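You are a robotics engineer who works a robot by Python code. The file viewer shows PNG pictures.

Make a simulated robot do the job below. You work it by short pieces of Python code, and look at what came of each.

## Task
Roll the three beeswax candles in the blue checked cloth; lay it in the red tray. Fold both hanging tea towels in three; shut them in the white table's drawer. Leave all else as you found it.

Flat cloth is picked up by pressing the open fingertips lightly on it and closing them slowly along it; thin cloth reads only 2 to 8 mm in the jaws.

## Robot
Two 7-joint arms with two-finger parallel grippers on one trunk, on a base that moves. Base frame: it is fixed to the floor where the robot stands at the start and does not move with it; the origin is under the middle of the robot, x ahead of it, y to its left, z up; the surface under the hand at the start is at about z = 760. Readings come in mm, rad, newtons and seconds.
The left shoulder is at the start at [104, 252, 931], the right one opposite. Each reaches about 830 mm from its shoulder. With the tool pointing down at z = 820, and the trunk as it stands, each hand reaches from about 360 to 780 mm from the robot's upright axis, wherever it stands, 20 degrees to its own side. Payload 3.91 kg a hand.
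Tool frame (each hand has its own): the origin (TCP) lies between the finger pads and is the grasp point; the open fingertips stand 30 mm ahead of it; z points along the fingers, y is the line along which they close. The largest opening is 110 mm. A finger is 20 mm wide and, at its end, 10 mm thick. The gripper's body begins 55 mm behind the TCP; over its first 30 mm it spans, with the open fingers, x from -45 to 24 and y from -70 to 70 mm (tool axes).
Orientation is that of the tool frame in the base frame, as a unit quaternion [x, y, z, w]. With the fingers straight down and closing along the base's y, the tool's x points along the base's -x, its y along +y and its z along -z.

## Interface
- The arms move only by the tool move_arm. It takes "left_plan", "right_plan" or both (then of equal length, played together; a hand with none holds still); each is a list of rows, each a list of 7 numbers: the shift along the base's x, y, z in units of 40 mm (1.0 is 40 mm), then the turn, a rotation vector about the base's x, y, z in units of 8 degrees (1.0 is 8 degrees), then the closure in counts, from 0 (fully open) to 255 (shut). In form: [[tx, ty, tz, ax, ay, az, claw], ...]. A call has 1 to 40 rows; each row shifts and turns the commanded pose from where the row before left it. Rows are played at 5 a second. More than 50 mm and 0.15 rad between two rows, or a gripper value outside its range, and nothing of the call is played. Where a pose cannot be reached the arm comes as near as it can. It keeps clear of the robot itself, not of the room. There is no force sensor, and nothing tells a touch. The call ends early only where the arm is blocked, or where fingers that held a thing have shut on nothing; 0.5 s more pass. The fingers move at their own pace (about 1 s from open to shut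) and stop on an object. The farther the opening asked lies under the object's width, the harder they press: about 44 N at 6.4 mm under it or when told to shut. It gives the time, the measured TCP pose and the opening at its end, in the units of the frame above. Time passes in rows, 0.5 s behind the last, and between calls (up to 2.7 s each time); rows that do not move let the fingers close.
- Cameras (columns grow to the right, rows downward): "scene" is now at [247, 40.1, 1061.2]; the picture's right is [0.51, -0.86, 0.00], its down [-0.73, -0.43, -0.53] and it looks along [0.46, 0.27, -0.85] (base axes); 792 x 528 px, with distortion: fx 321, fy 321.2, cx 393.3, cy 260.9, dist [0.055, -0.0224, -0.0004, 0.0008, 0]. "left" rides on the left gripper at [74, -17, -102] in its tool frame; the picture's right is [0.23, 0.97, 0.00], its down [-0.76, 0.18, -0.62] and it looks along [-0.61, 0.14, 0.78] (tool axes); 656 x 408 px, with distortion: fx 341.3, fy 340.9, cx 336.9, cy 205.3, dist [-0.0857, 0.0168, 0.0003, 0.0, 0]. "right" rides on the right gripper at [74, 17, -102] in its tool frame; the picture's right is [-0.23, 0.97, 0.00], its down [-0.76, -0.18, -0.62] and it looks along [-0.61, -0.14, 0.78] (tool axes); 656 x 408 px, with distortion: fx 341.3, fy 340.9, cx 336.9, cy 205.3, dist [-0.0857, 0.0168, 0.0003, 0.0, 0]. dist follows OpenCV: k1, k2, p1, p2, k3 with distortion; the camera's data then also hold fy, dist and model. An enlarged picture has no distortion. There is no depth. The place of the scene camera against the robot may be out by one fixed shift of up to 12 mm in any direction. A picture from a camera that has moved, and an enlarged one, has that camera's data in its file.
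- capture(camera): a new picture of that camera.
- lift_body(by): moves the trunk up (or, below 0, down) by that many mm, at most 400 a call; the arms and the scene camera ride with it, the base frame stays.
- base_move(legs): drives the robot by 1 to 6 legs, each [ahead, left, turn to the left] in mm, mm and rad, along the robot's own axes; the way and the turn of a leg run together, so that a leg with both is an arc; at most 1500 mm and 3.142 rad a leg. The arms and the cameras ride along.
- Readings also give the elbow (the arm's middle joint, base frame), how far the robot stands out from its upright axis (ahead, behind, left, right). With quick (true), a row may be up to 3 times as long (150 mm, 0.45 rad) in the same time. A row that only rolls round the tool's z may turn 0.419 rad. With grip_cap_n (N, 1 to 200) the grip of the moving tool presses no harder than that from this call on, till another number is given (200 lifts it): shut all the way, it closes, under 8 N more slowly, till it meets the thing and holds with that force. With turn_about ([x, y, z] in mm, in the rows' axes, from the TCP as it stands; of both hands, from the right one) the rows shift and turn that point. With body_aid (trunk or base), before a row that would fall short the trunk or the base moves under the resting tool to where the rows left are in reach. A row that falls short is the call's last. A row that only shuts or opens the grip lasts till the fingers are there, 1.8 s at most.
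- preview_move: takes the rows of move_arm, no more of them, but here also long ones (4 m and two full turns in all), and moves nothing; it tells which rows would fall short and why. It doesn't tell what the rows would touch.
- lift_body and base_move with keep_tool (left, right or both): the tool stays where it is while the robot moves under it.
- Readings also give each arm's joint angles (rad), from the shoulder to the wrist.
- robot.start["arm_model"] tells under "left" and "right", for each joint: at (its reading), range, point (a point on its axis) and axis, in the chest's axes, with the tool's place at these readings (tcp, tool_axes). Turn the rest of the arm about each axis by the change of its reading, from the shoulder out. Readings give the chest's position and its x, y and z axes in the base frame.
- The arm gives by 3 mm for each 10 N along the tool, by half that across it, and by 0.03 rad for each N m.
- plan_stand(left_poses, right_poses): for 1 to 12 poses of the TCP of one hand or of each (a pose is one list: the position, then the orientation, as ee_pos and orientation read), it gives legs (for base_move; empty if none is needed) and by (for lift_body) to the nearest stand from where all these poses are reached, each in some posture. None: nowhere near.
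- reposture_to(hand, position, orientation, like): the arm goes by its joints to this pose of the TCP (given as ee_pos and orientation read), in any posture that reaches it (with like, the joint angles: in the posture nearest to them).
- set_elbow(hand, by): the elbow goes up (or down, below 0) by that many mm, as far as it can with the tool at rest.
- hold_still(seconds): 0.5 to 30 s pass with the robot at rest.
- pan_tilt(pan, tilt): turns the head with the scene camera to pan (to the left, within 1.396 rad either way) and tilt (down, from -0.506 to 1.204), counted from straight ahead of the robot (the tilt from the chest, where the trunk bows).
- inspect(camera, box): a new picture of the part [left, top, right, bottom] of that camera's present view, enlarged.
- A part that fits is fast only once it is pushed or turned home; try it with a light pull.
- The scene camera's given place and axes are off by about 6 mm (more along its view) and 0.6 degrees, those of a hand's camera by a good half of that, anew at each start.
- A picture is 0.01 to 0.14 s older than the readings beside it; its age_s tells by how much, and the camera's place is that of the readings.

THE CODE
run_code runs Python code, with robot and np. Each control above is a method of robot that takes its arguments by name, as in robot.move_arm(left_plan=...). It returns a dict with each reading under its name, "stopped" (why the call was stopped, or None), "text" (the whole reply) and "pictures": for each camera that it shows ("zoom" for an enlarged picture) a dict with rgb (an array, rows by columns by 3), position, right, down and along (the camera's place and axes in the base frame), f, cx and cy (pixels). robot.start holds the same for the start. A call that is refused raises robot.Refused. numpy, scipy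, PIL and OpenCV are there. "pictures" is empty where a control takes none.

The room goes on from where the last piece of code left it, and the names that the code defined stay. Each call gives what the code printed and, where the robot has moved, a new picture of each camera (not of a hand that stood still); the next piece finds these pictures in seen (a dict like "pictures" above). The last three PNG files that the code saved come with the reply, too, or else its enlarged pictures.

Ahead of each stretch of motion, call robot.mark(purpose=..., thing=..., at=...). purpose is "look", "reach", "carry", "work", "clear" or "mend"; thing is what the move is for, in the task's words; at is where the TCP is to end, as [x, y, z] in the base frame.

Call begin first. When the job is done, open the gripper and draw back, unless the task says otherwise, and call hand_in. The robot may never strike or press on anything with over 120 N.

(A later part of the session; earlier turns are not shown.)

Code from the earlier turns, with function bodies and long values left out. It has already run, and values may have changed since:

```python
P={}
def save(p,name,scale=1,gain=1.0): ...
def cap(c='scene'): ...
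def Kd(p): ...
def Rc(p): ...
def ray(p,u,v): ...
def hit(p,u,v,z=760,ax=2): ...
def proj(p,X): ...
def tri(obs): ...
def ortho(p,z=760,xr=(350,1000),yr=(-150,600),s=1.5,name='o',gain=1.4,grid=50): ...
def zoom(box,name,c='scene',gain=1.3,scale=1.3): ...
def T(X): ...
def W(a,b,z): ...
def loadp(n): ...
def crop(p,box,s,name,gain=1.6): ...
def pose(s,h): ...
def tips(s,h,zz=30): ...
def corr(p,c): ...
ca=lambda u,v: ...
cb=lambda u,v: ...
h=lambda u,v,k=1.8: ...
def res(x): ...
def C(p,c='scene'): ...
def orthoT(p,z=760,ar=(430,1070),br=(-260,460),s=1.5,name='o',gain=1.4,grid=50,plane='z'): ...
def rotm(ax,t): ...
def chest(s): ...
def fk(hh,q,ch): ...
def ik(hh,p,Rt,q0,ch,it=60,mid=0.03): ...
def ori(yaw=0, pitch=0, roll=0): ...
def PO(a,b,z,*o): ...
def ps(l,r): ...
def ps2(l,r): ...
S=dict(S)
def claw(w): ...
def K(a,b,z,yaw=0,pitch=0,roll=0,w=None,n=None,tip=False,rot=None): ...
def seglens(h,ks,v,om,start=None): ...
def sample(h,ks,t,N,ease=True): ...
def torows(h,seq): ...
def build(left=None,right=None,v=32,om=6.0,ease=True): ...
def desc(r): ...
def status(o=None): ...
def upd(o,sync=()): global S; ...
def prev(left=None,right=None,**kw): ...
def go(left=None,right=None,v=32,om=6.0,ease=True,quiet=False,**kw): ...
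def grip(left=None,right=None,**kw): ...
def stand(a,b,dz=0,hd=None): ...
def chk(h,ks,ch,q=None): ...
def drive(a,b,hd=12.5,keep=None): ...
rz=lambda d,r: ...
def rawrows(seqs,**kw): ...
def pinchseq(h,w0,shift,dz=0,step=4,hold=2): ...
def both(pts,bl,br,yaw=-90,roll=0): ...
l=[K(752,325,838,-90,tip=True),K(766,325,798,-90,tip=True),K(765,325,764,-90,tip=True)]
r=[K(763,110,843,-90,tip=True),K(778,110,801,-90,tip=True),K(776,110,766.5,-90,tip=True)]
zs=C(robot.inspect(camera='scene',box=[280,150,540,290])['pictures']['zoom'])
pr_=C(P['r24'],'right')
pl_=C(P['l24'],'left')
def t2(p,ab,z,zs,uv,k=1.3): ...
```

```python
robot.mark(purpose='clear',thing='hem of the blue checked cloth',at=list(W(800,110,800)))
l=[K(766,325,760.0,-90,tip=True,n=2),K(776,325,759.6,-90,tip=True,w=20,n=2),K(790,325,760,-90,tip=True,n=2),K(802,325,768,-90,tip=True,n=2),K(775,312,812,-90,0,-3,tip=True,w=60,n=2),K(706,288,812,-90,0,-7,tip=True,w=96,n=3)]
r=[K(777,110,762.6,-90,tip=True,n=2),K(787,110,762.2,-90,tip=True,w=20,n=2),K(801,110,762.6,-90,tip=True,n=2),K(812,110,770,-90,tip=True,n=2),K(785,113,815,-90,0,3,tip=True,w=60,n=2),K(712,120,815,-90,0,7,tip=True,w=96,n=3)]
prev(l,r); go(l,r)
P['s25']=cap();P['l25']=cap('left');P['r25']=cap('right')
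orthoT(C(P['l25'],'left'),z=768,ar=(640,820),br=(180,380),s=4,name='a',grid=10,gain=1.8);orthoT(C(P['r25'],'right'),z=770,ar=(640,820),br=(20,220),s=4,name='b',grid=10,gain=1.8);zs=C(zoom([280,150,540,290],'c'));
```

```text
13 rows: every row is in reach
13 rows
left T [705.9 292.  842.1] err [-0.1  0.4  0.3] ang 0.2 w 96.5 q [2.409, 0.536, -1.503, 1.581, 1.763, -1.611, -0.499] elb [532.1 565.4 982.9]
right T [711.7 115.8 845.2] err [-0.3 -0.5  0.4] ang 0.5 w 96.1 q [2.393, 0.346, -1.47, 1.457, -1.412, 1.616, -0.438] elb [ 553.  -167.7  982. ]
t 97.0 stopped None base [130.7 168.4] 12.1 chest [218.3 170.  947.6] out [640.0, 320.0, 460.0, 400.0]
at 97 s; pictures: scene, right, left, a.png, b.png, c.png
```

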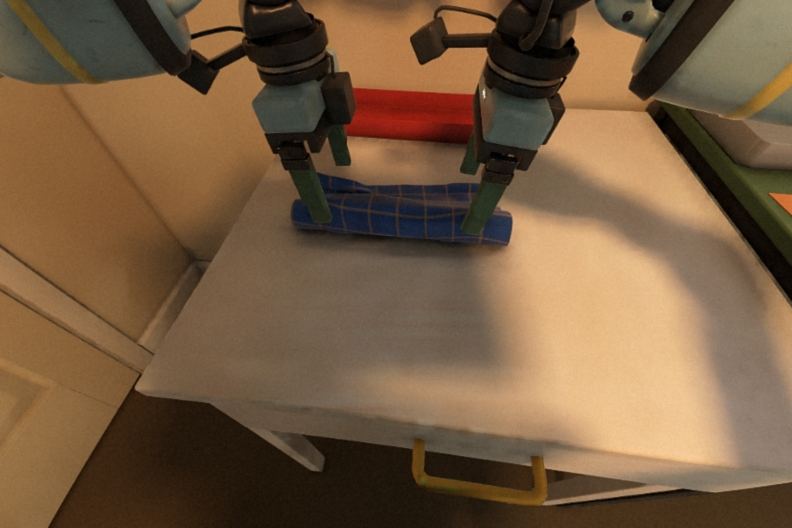

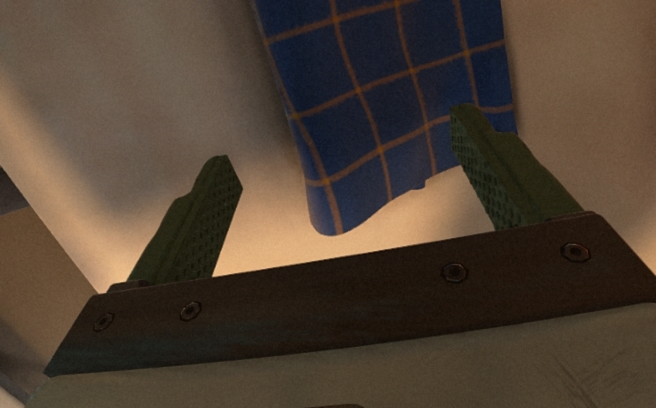

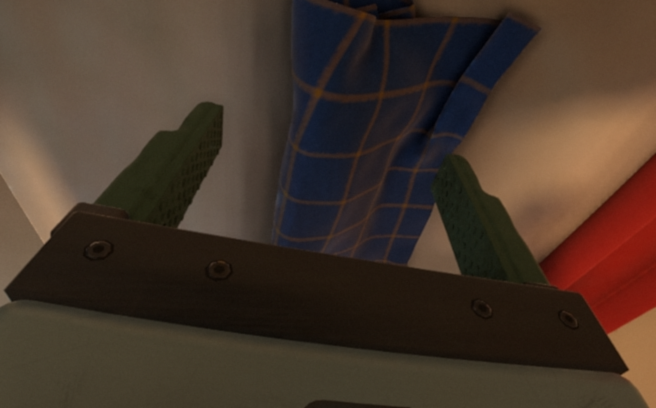

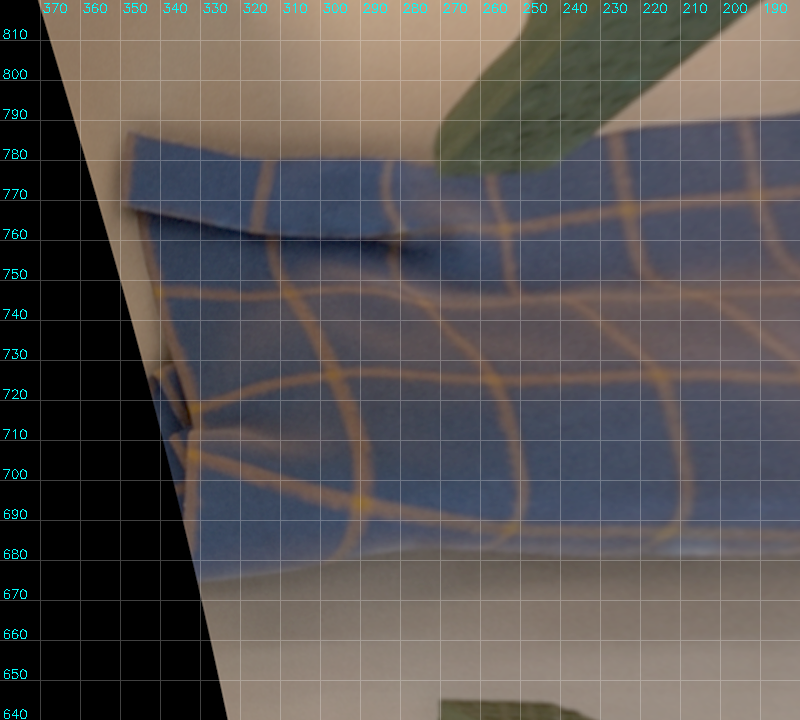

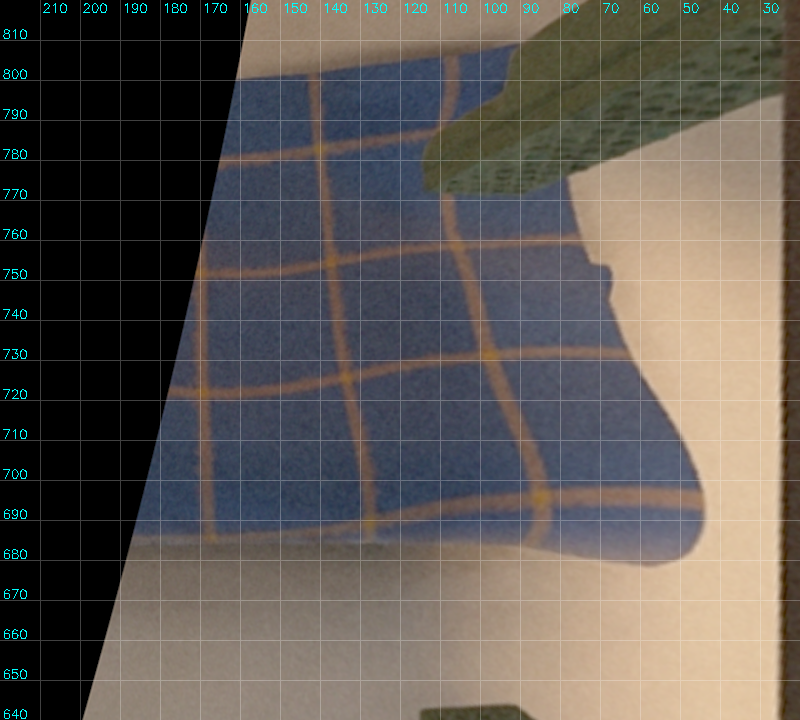

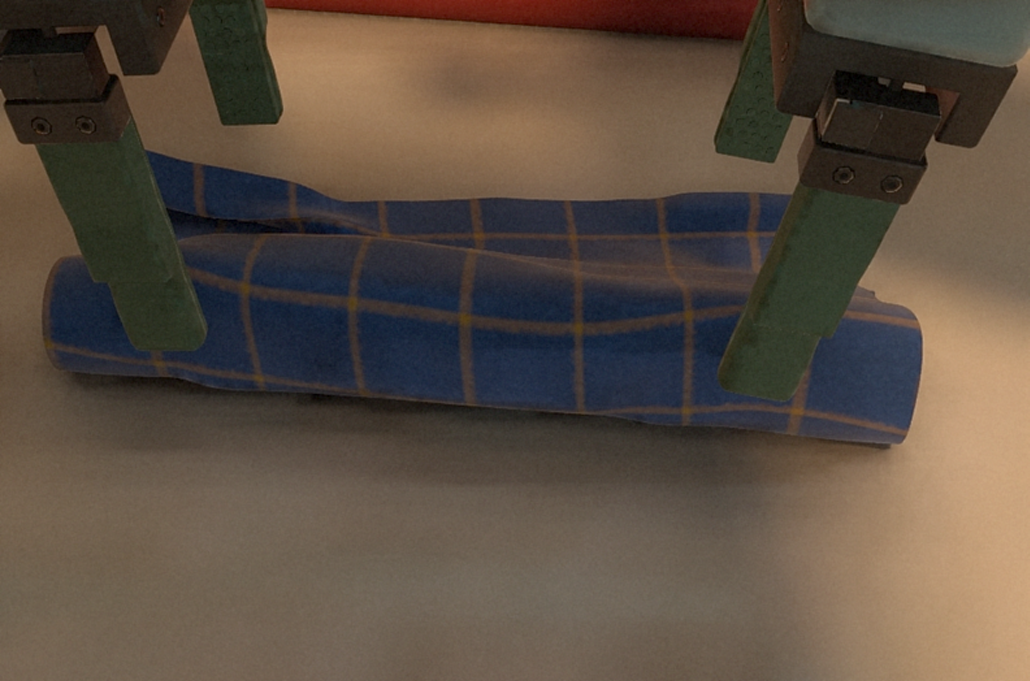

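```python
pr_=C(P['r25'],'right'); pl_=C(P['l25'],'left')
for ab,uv in [((686,168),(578,328)),((689,128),(688,316)),((783,141),(666,236)),((722,170),(577,268))]: print('R',t2(pr_,ab,770,zs,uv))
for ab,uv in [((688,252),(353,302)),((694,290),(245,289)),((688,211),(465,318)),((725,256),(368,240)),((768,223),(479,235))]: print('L',t2(pl_,ab,768,zs,uv))
orthoT(zs,z=761,ar=(640,860),br=(30,380),s=3,name='a',grid=20,gain=1.8);
```

```text
R (array([691.7, 169. , 794.8]), [0.1, 0.1])
R (array([695.4, 136. , 800.3]), [0.5, 0.6])
R (array([787.6, 138.2, 754.5]), [0.2, 0.2])
R (array([722.7, 170.7, 791.7]), [0.5, 0.4])
L (array([695.4, 249.5, 781.2]), [21.8, 29.4])
L (array([700.4, 286.2, 780.2]), [22.9, 26.2])
L (array([694.5, 211.1, 780.2]), [16.4, 25.7])
L (array([731.8, 249.7, 775.7]), [20.0, 26.9])
L (array([776. , 209. , 754.9]), [2.7, 4.1])
at 97 s; pictures: a.png
```

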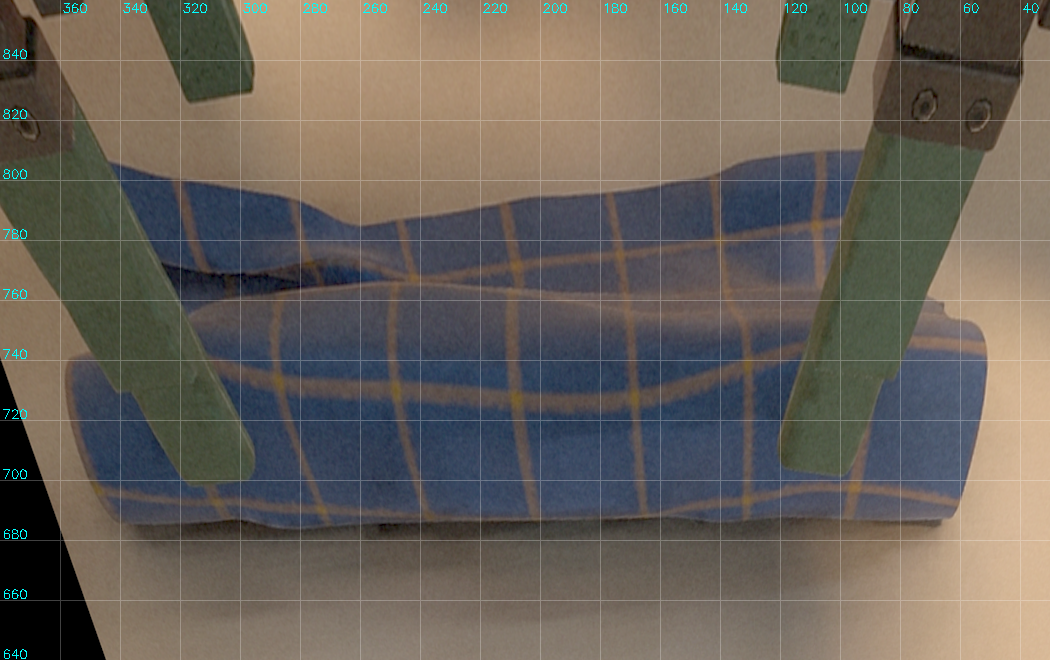

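```python
p=C(P['s4'])
for uv in [(222,444),(235,443),(237,430),(430,419),(441,419)]: print(T(hit(p,*uv,0)))
robot.mark(purpose='reach',thing='rolled blue checked cloth with the candles',at=list(W(718,120,795)))
l=[K(714,275,800,-90,0,-9,tip=True,w=82),K(714,273,762.8,-90,0,-9,tip=True,w=82)]
r=[K(718,124,803,-90,0,9,tip=True,w=82),K(718,125,765.3,-90,0,9,tip=True,w=82)]
go(l,r,v=13)
grip(0,0,grip_cap_n=10)
zoom([140,0,520,240],'a',c='left',gain=1.9);zoom([140,0,520,280],'b',c='right',gain=1.9);zs=C(zoom([280,150,540,290],'c'));
```

```text
[483.7 416.8   0. ]
[482.4 380.6   0. ]
[515.9 382.1   0. ]
[ 489.3 -190.     0. ]
[ 486.4 -223.1    0. ]
5 rows
left T [714.3 278.  792.4] err [ 0.3  0.3 -0. ] ang 0.2 w 82.4 q [2.309, 0.52, -1.513, 1.574, 1.695, -1.515, -0.51] elb [537.9 559.9 952.9]
right T [718.4 120.  794.9] err [ 0.4 -0.4 -0. ] ang 0.2 w 82.1 q [2.302, 0.353, -1.496, 1.461, -1.47, 1.525, -0.457] elb [ 555.4 -170.   952. ]
t 98.4 stopped None base [130.7 168.4] 12.1 chest [218.2 169.8 947.6] out [640.0, 320.0, 460.0, 400.0]
grip 50.0 49.0 None
at 102 s; pictures: scene, right, left, a.png, b.png, c.png
```

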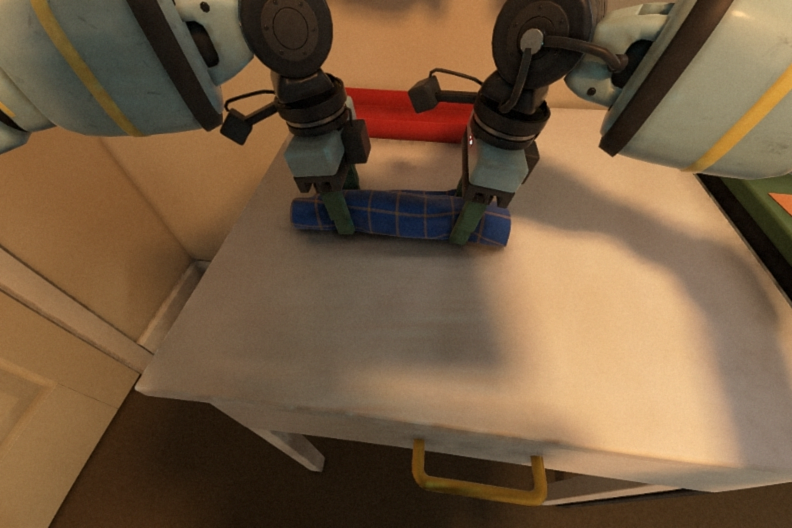

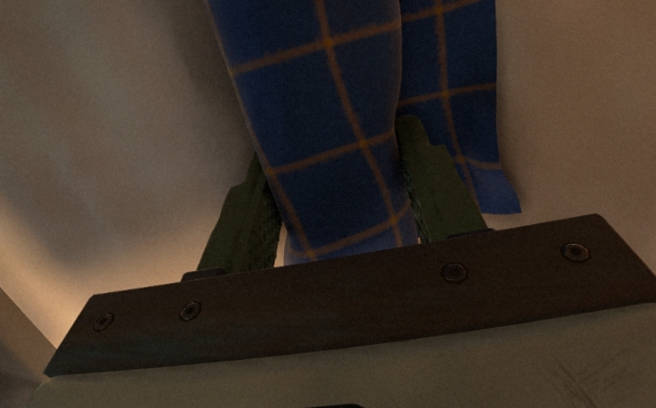

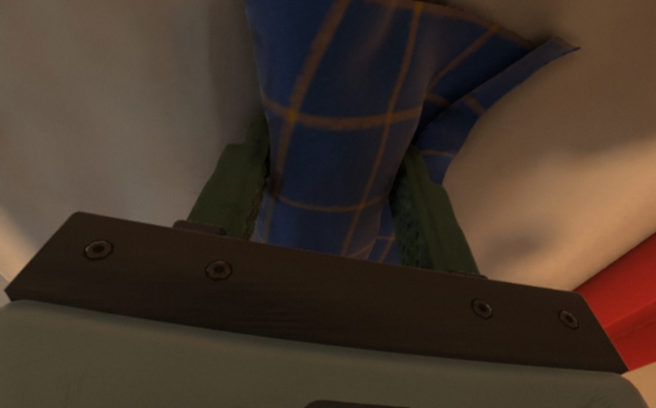

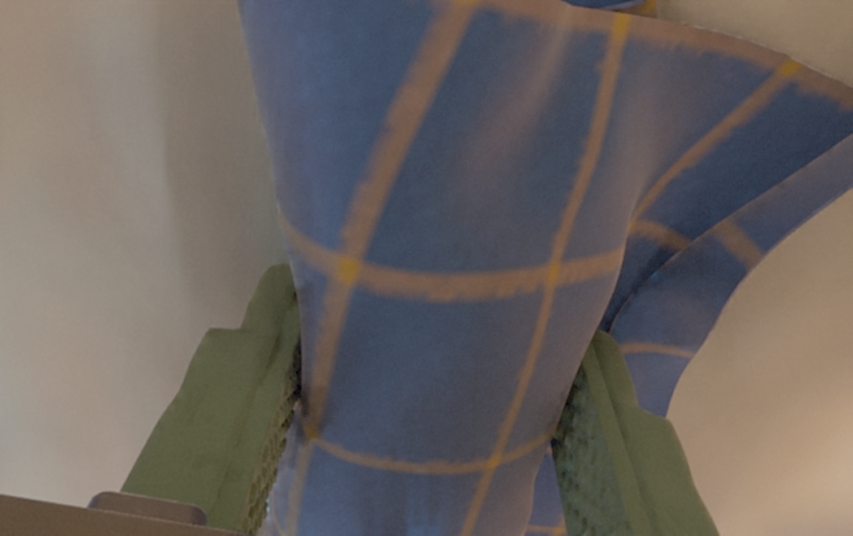

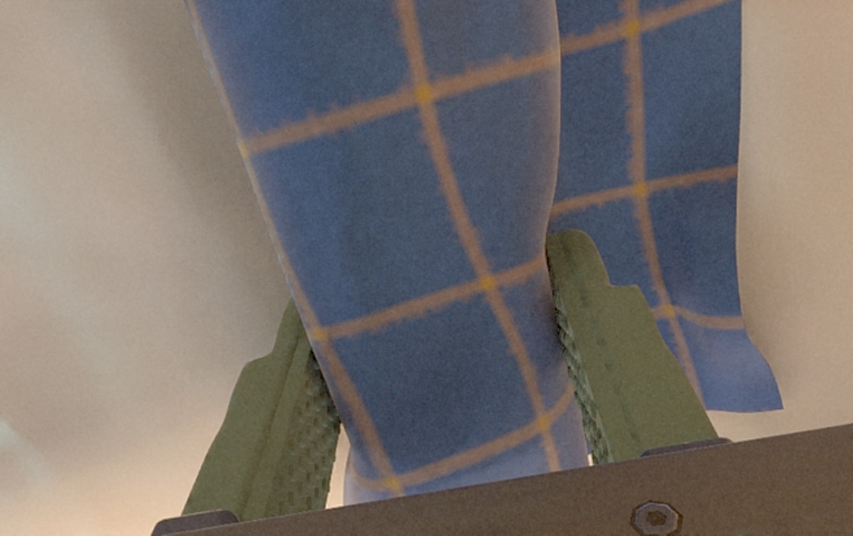

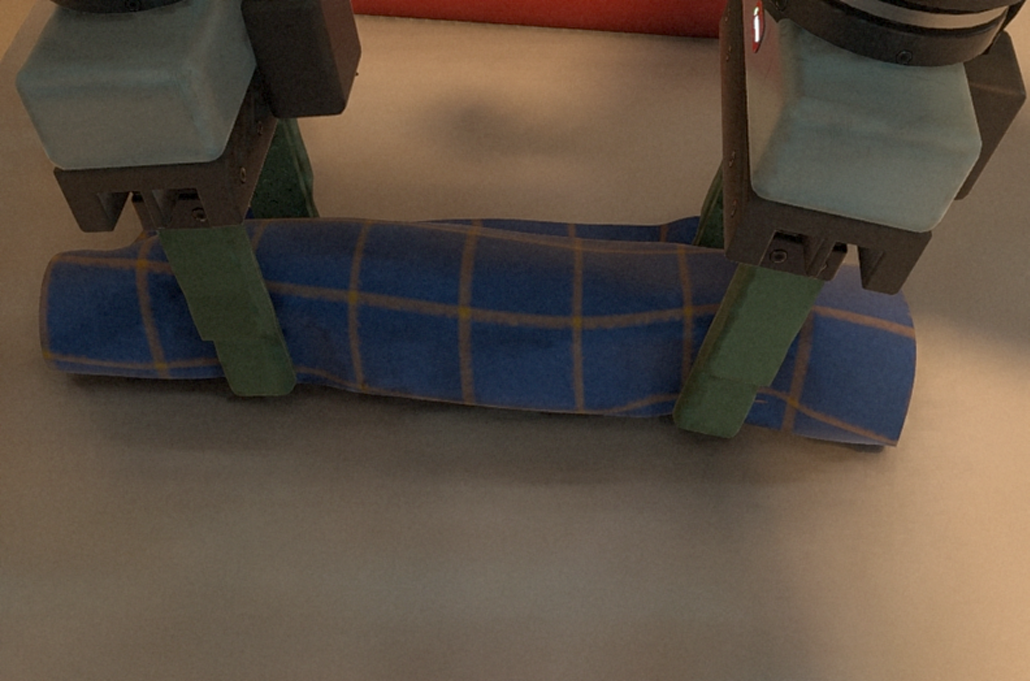

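```python
robot.mark(purpose='carry',thing='rolled cloth with the candles to the red tray',at=list(W(972,148,800)))
def roll2(pts):
    l=[K(714+da,273+db,762.8+dz,-90,pt,-9,tip=True,**(x[0] if x else {})) for da,db,dz,pt,*x in pts]
    r=[K(718+da,125+db,765.3+dz,-90,pt,9,tip=True,**(x[0] if x else {})) for da,db,dz,pt,*x in pts]
    return l,r
go(*roll2([(2,4,30,0),(0,36,66,0)]),v=14)
zoom([140,0,520,240],'a',c='left',gain=1.9);zoom([140,0,520,280],'b',c='right',gain=1.9);zs=C(zoom([230,110,540,290],'c'));
```

```text
STOPPED time_s: 103.1
left_ee_pos: [632.4, 448.8, 846.5]
left_orientation: [0.623, 0.778, -0.049, 0.063]
left_grip_width: 28.1
left_joint angles: [2.389, 0.56, -1.473, 1.557, 1.766, -1.602, -0.546]
left_elbow: [393.1, 673.1, 979.0]
right_ee_pos: [671.8, 296.2, 849.9]
right_orientation: [0.625, 0.777, 0.049, -0.061]
right_grip_width: 27.4
right_joint angles: [2.391, 0.271, -1.463, 1.365, -1.401, 1.597, -0.454]
right_elbow: [576.1, -19.0, 983.9]
left joints allow a turn about the tool's z of: [2.443, -3.84]
right joints allow a turn about the tool's z of: [3.491, -2.443]
trunk travel left (down, up): [-196.0, 318.0]
robot x, y, heading: [91.2, 192.7, 0.211]
stands out: [640.0, 320.0, 470.0, 380.0]
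chest position: [176.2, 212.9, 948.8]
chest axes: [[0.7569, 0.1659, -0.6322], [-0.2142, 0.9768, -0.0001], [0.6175, 0.1355, 0.7748]]
head pan, tilt: [0.12, 0.902]
stopped in row 5 (left hand): the held thing left the tool; the commanded pose is now the measured one
left T [714.5 301.3 846.5] err [0. 0. 0.] ang 0.0 w 28.1 q [2.389, 0.56, -1.473, 1.557, 1.766, -1.602, -0.546] elb [529.5 572.1 979. ]
right T [720.  143.8 849.9] err [0. 0. 0.] ang 0.0 w 27.4 q [2.391, 0.271, -1.463, 1.365, -1.401, 1.597, -0.454] elb [ 558.3 -143.2  983.9]
t 103.1 stopped stopped in row 5 (left hand): the held thing left the tool; the commanded pose is now the measured one base [130.7 168.4] 12.1 chest [218.1 169.7 948.8] out [640.0, 320.0, 470.0, 380.0]
Traceback (most recent call last):
  File "code51", line 7, in <module>
    go(*roll2([(2,4,30,0),(0,36,66,0)]),v=14)
    ~~^^^^^^^^^^^^^^^^^^^^^^^^^^^^^^^^^^^^^^^
  File "code13", line 65, in go
    print('STOPPED',o['text']); upd(o,seq.keys()); status(); raise RuntimeError(o['stopped'])
                                                             ^^^^^^^^^^^^^^^^^^^^^^^^^^^^^^^^
RuntimeError: stopped in row 5 (left hand): the held thing left the tool; the commanded pose is now the measured one
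at 103 s; pictures: scene, right, left
```

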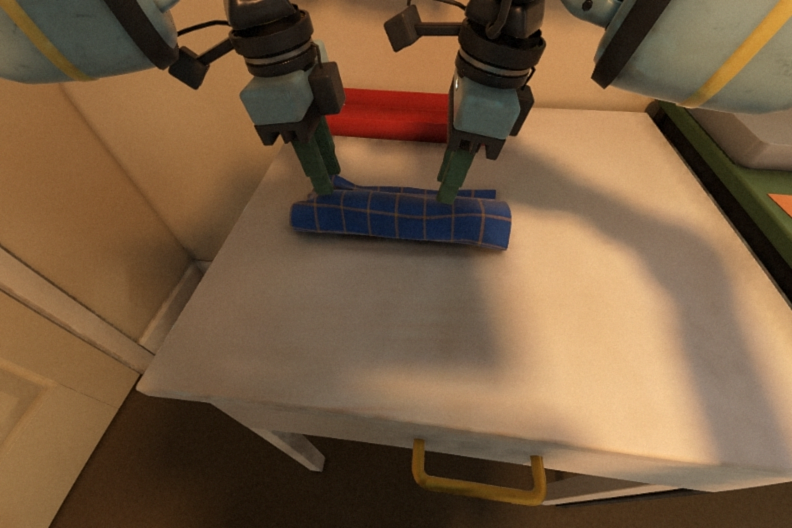

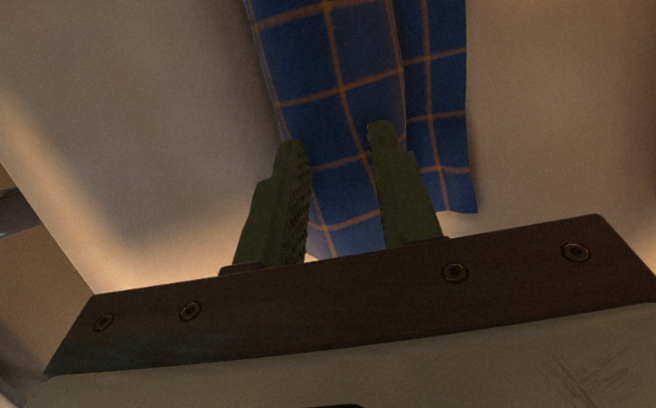

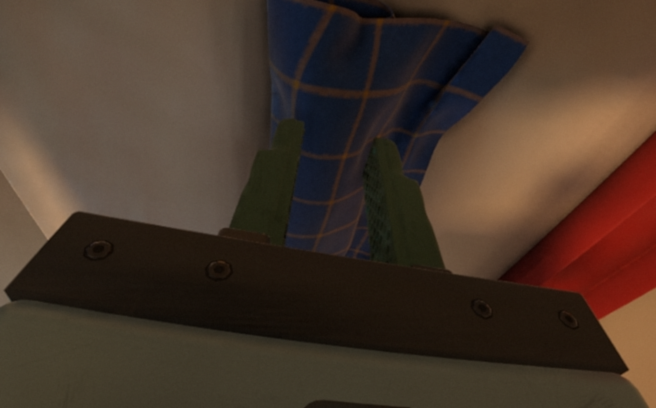

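```python
P['s26']=cap();P['l26']=cap('left');P['r26']=cap('right')
orthoT(C(P['l26'],'left'),z=768,ar=(640,820),br=(180,380),s=4,name='a',grid=10,gain=1.8);orthoT(C(P['r26'],'right'),z=770,ar=(640,820),br=(20,220),s=4,name='b',grid=10,gain=1.8);zs=C(zoom([280,150,540,290],'c'));
```

```text
at 105 s; pictures: a.png, b.png, c.png
```

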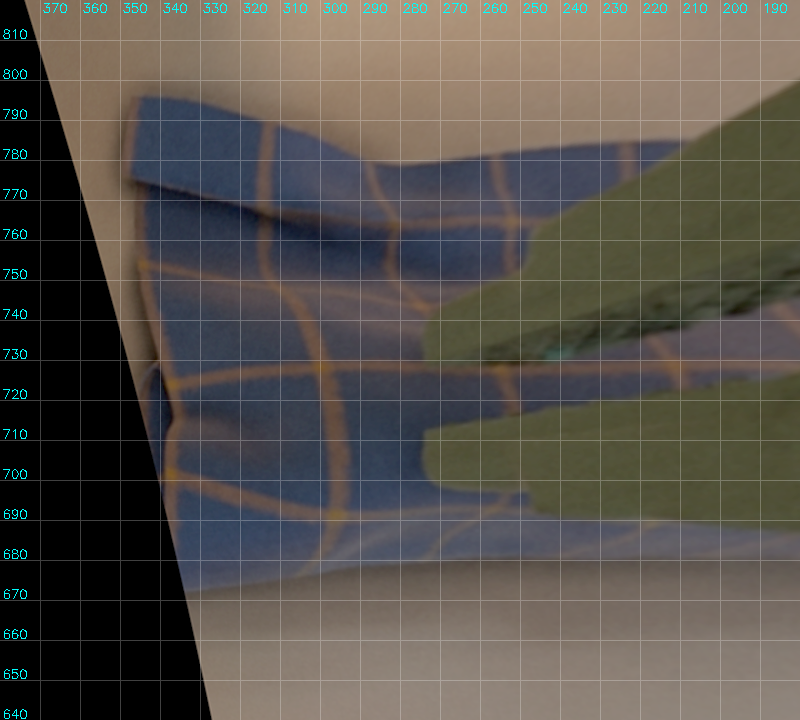

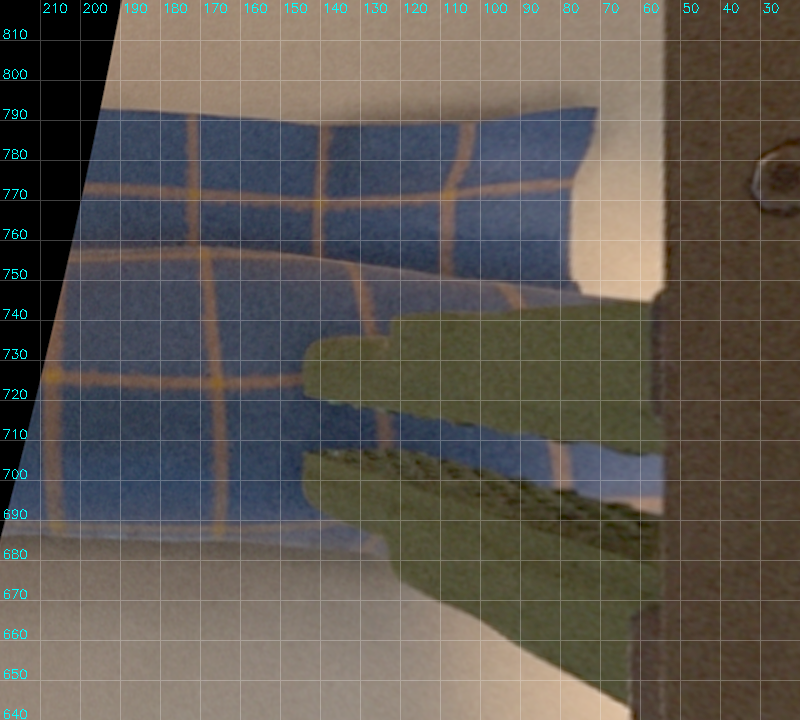

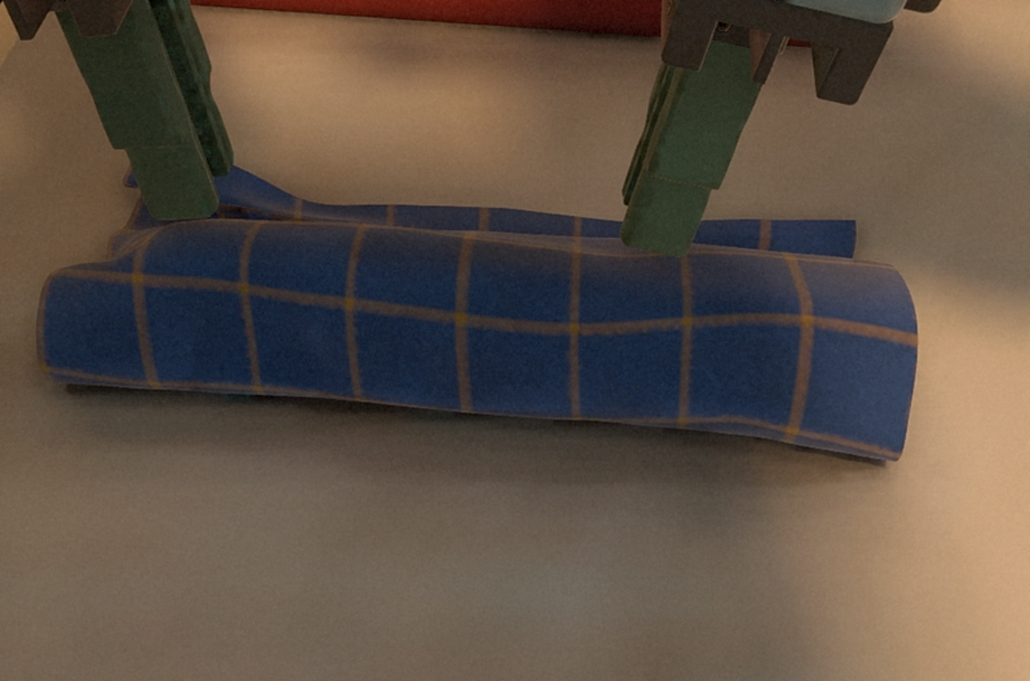

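```python
robot.mark(purpose='mend',thing='rolled cloth with the candles: grip again',at=list(W(715,201,790)))
l=[K(715,285,828,-90,0,-6,tip=True,w=50),K(715,215,822,-90,tip=True,w=84),K(716,201,798,-90,tip=True,w=86),K(716,201,760.8,-90,tip=True,n=3)]
r=[K(705,105,835,-90,0,9,tip=True,w=30),K(660,10,850,-90,0,5,tip=True),K(635,-30,855,-90,tip=True),K(630,-40,856,-90,tip=True)]
go(l,r,v=26)
grip(left=0,grip_cap_n=35)
upd(robot.hold_still(seconds=0.5)); print(S['left_grip_width'])
zoom([140,0,520,280],'a',c='left',gain=1.9);zs=C(zoom([280,150,540,290],'c'));
```

```text
11 rows
left T [716.  200.8 790.9] err [ 0.  -0.2  0.1] ang 0.1 w 86.0 q [2.349, 0.234, -1.571, 1.381, 1.656, -1.609, -0.419] elb [564.  469.  967.1]
right T [630.5 -40.6 886.1] err [ 0.5 -0.6  0.1] ang 0.2 w 30.2 q [2.484, 0.791, -1.428, 1.89, -1.314, 1.805, -0.428] elb [ 479.6 -298.9  997. ]
t 107.2 stopped None base [130.7 168.4] 12.1 chest [218.1 169.5 948.2] out [640.0, 320.0, 360.0, 540.0]
grip 46.1 30.2 None
46.1
at 110 s; pictures: scene, right, left, a.png, c.png
```

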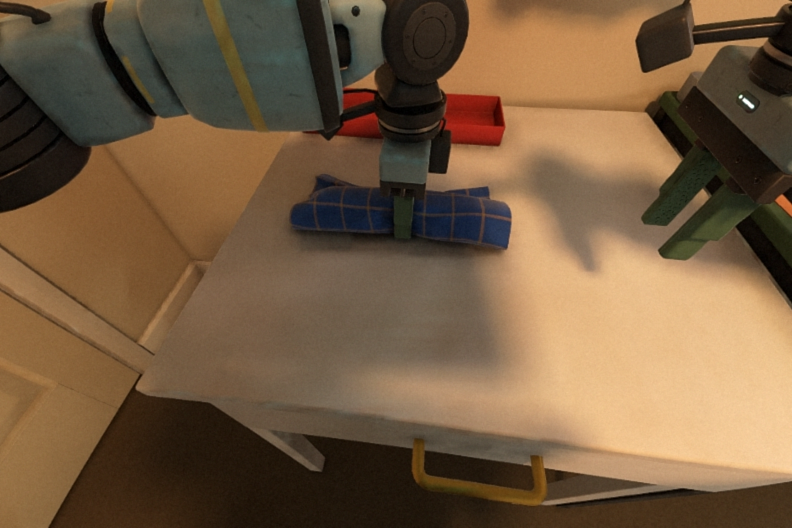

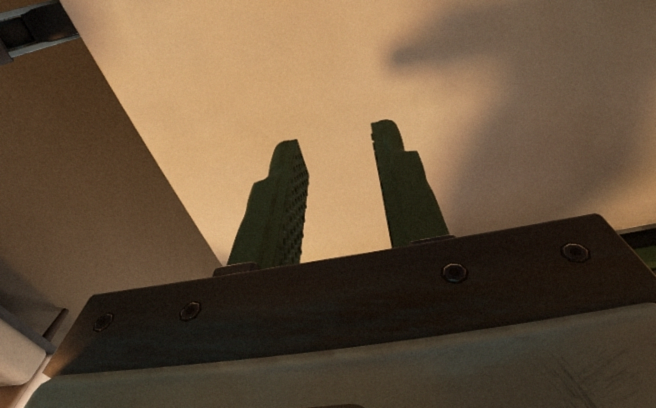

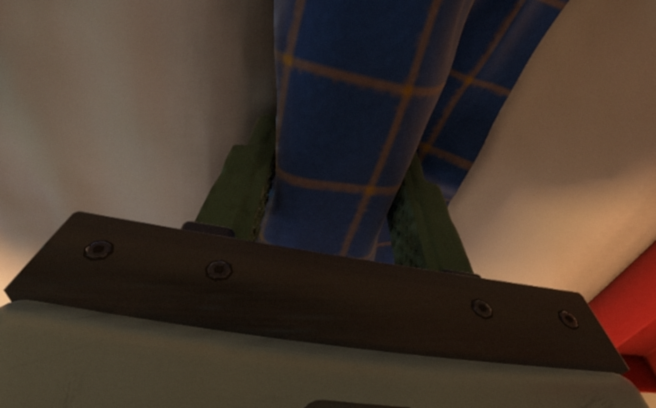

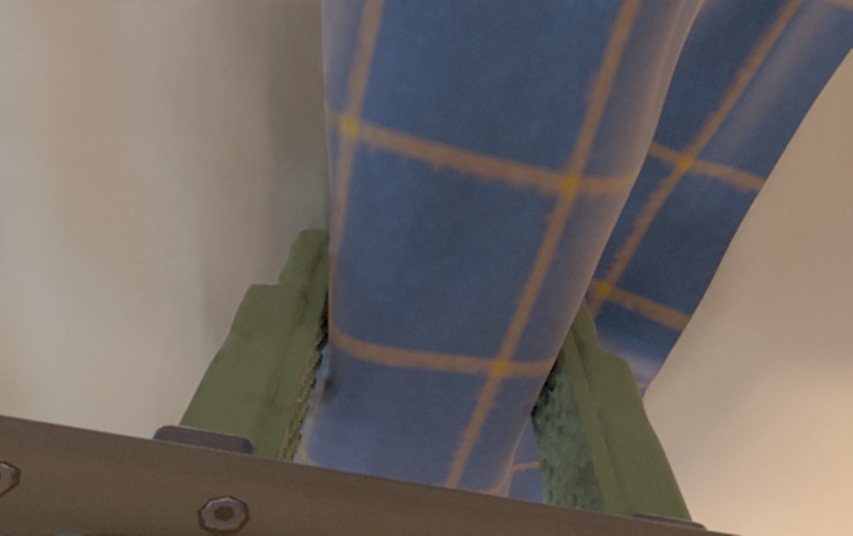

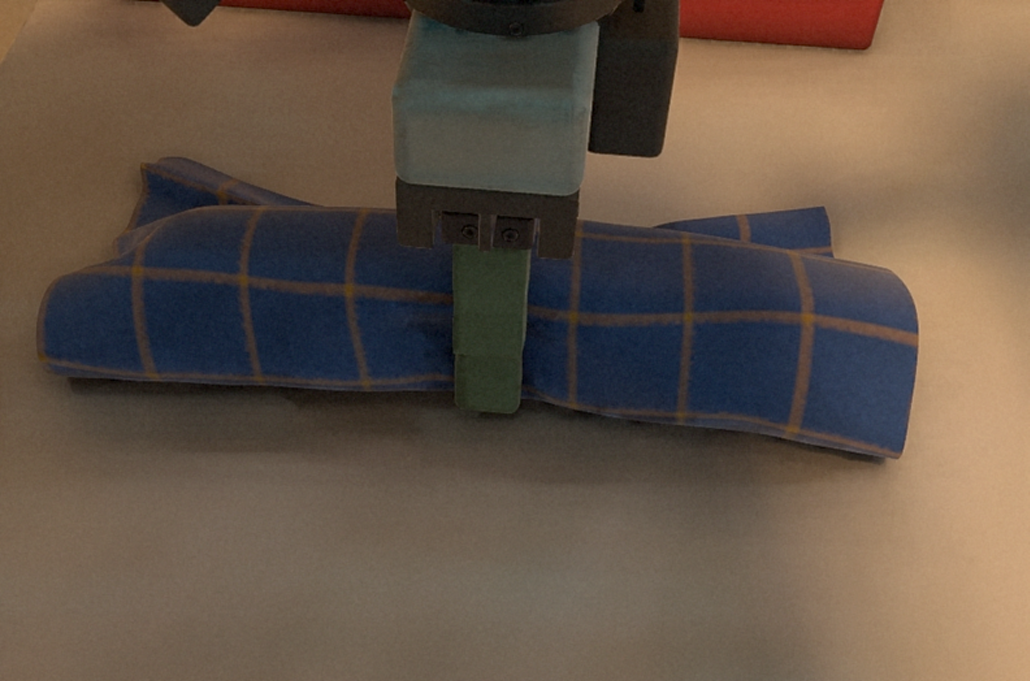

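```python
robot.mark(purpose='carry',thing='rolled cloth with the candles to the red tray',at=list(W(970,229,800)))
go(left=[K(716,201,780,-90,tip=True)],v=5)
zoom([140,0,520,280],'a',c='left',gain=1.9);zs=C(zoom([280,150,540,290],'c'));
```

```text
4 rows
left T [716.3 200.8 809.6] err [ 0.3 -0.2 -0.4] ang 0.1 w 45.7 q [2.391, 0.232, -1.573, 1.372, 1.693, -1.623, -0.424] elb [562.5 468.4 979.1]
right T [630.2 -40.2 886. ] err [ 0.2 -0.2  0. ] ang 0.3 w 30.2 q [2.484, 0.791, -1.428, 1.892, -1.312, 1.805, -0.426] elb [ 480.8 -298.2  997. ]
t 110.9 stopped None base [130.7 168.4] 12.1 chest [218.3 169.6 947.8] out [640.0, 320.0, 360.0, 540.0]
at 111 s; pictures: scene, left, a.png, c.png
```

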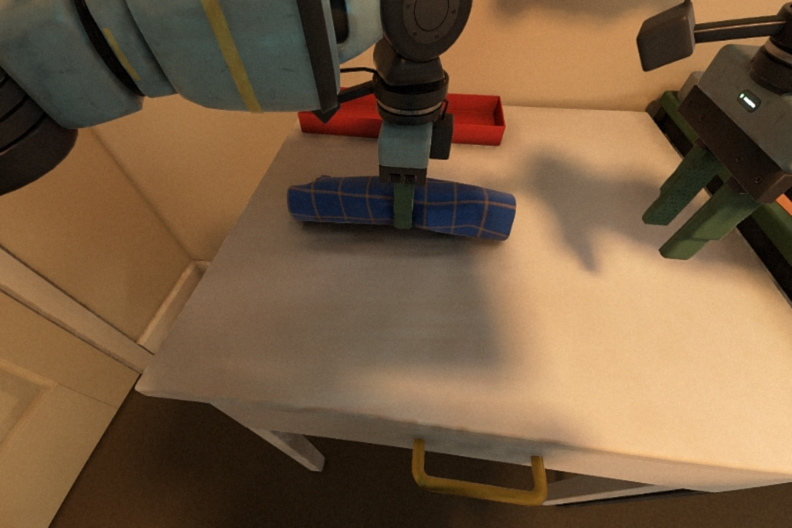

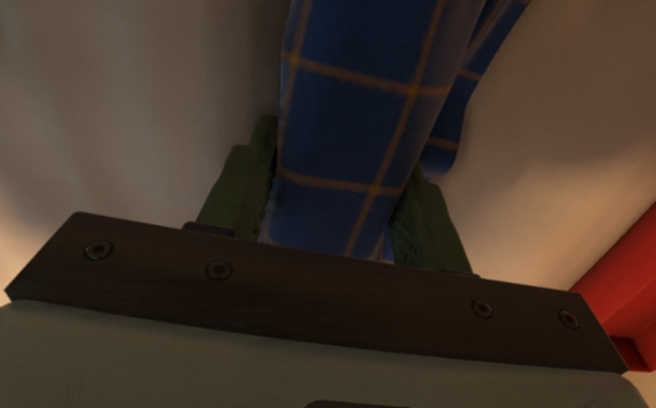

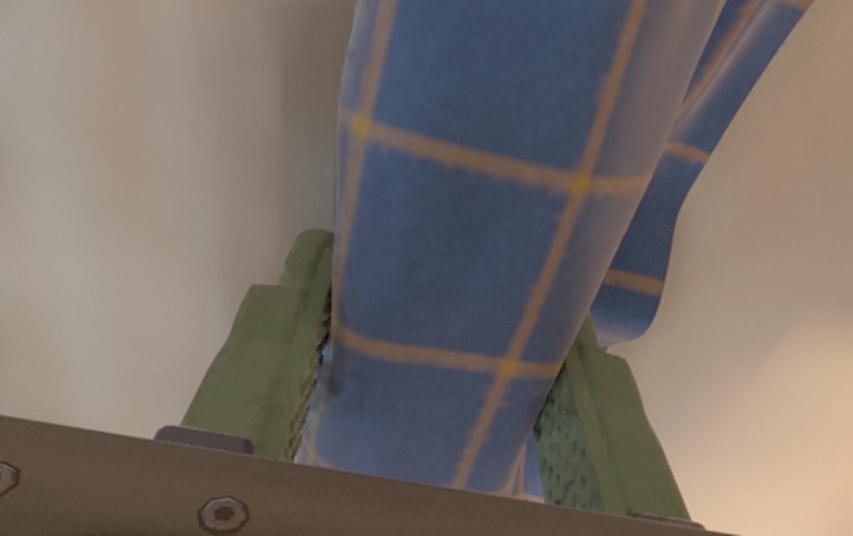

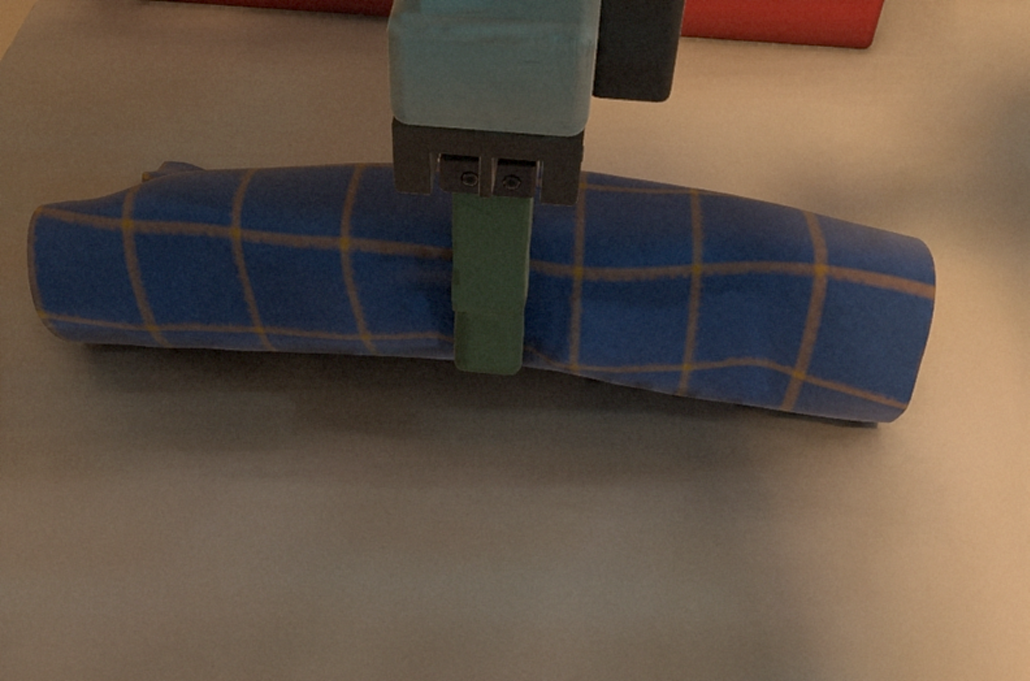

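```python
go(left=[K(716,212,806,-90,tip=True),K(716,236,824,-90,tip=True)],v=10)
drive(287,160)
P['s27']=cap();P['l27']=cap('left')
orthoT(C(P['l27'],'left'),z=795,ar=(820,1060),br=(120,440),s=3,name='a',grid=10,gain=1.8)
orthoT(C(P['s27']),z=795,ar=(820,1060),br=(20,440),s=2.5,name='b',grid=20,gain=1.8);zs=C(zoom([230,110,560,310],'c'));
```

```text
6 rows
left T [716.1 236.5 853.9] err [ 0.1  0.5 -0.1] ang 0.1 w 45.4 q [2.443, 0.316, -1.518, 1.41, 1.73, -1.705, -0.459] elb [554.3 495.9 997. ]
right T [630.1 -40.1 885.9] err [ 0.1 -0.1 -0.1] ang 0.3 w 30.2 q [2.484, 0.791, -1.428, 1.892, -1.312, 1.805, -0.426] elb [ 480.8 -298.2  997. ]
t 112.5 stopped None base [130.7 168.3] 12.1 chest [218.2 169.6 947.8] out [640.0, 320.0, 390.0, 540.0]
left T [870.9 232.1 853.9] err [154.9  -3.9  -0.1] ang 0.4 w 44.6 q [2.443, 0.314, -1.518, 1.405, 1.73, -1.705, -0.459] elb [708.1 490.3 996.8]
right T [786.7 -44.3 886.2] err [156.7  -4.3   0.2] ang 0.3 w 30.2 q [2.484, 0.789, -1.428, 1.892, -1.312, 1.805, -0.426] elb [ 638.4 -303.3  997. ]
t 118.5 stopped None base [285.4 163.7] 12.7 chest [373.6 162.8 947.9] out [640.0, 320.0, 390.0, 540.0]
at 119 s; pictures: scene, right, left, a.png, b.png, c.png
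```

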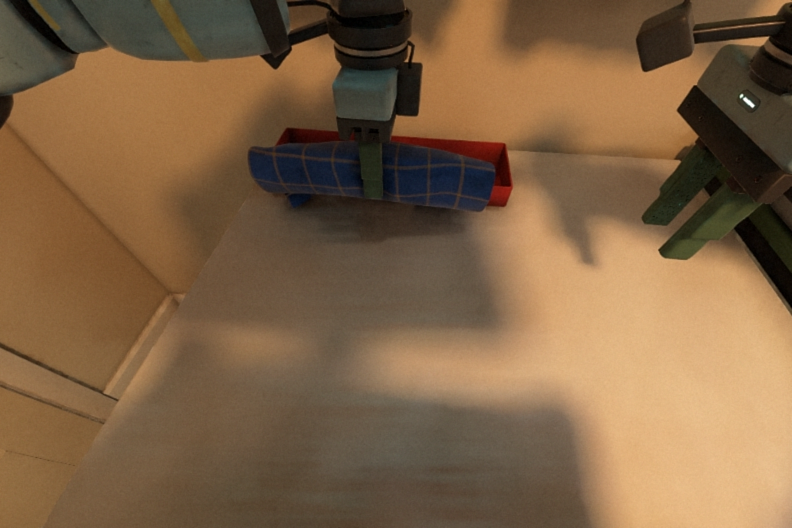

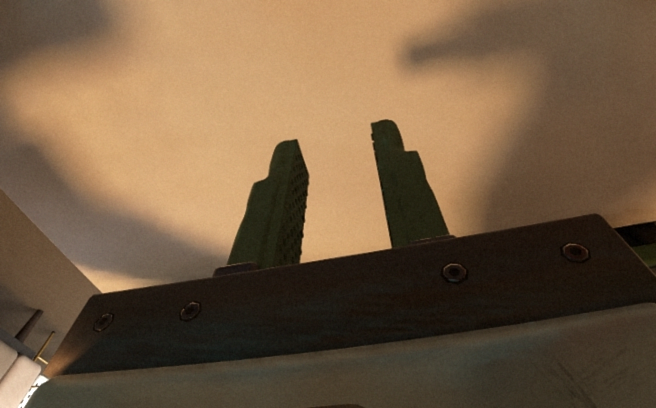

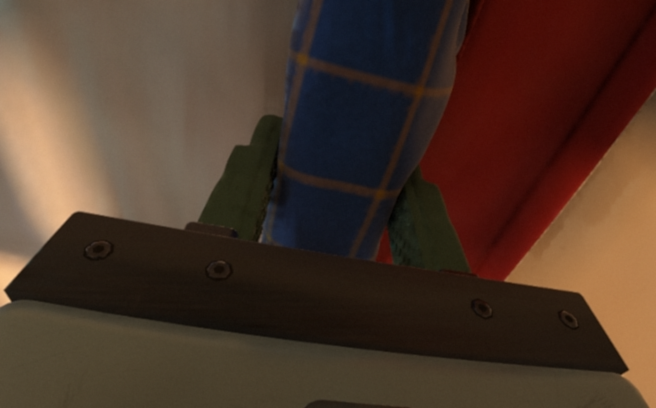

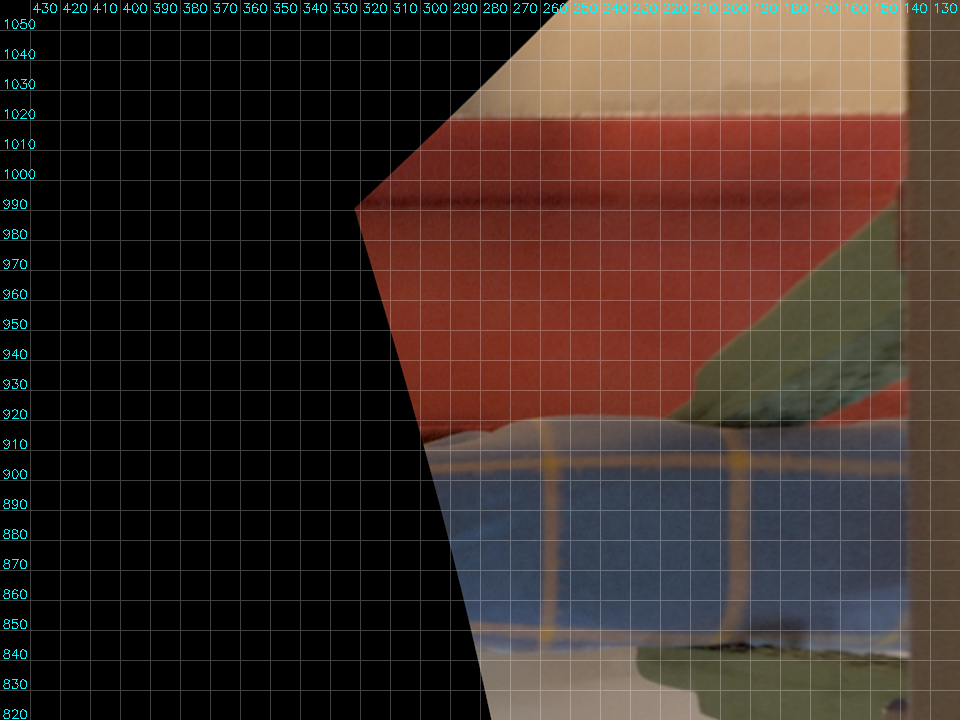

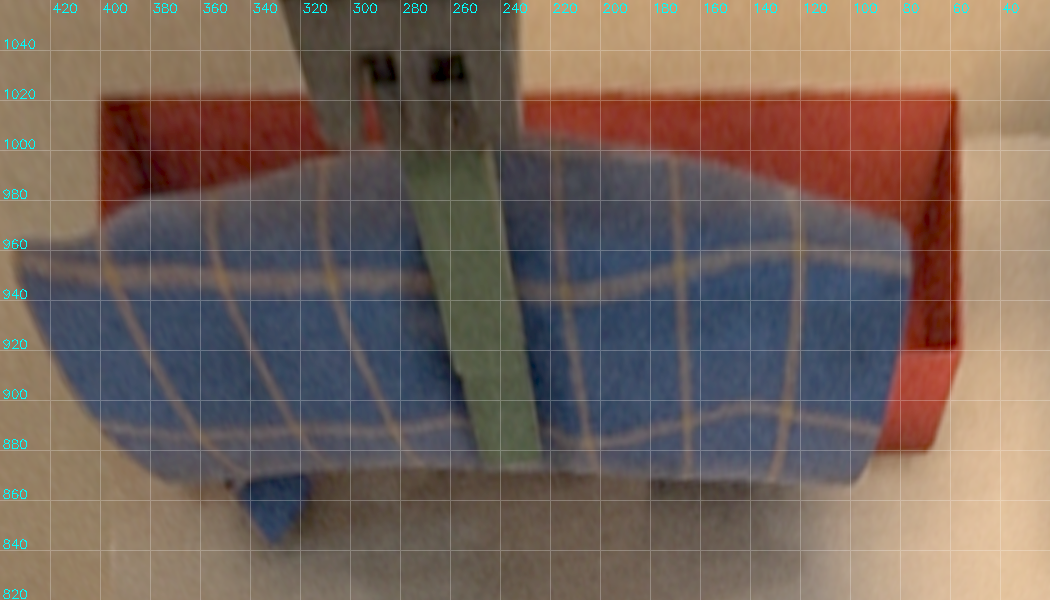

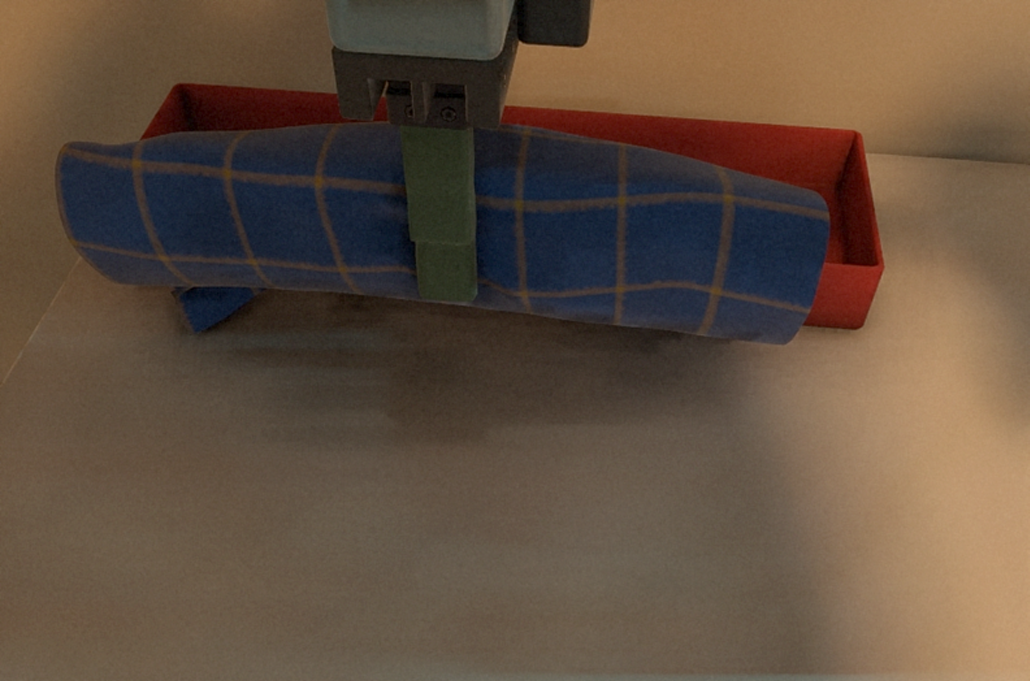

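```python
ks=[K(902,229,814,-90,tip=True),K(934,226,804,-90,tip=True),K(953,225,800,-90,tip=True),K(976,225,775,-90,tip=True),K(975,225,767,-90,tip=True,n=2)]
prev(left=ks); go(left=ks,v=12)
P['s28']=cap();P['l28']=cap('left')
zoom([140,0,600,290],'a',c='left',gain=1.9);zs=C(zoom([260,90,540,240],'c'));
```

```text
7 rows: every row is in reach
12 rows
left T [974.8 225.1 799.1] err [-0.2  0.1  2.1] ang 0.1 w 44.6 q [2.337, 0.04, -1.543, 0.738, 1.604, -1.649, -0.874] elb [720.6 399.4 962.9]
right T [786.6 -44.5 886.2] err [-0.  -0.2  0. ] ang 0.2 w 30.2 q [2.484, 0.791, -1.428, 1.892, -1.312, 1.805, -0.426] elb [ 638.4 -303.3  997. ]
t 121.4 stopped None base [285.5 163.7] 12.7 chest [373.5 162.6 948. ] out [740.0, 320.0, 310.0, 540.0]
at 122 s; pictures: scene, left, a.png, c.png
```

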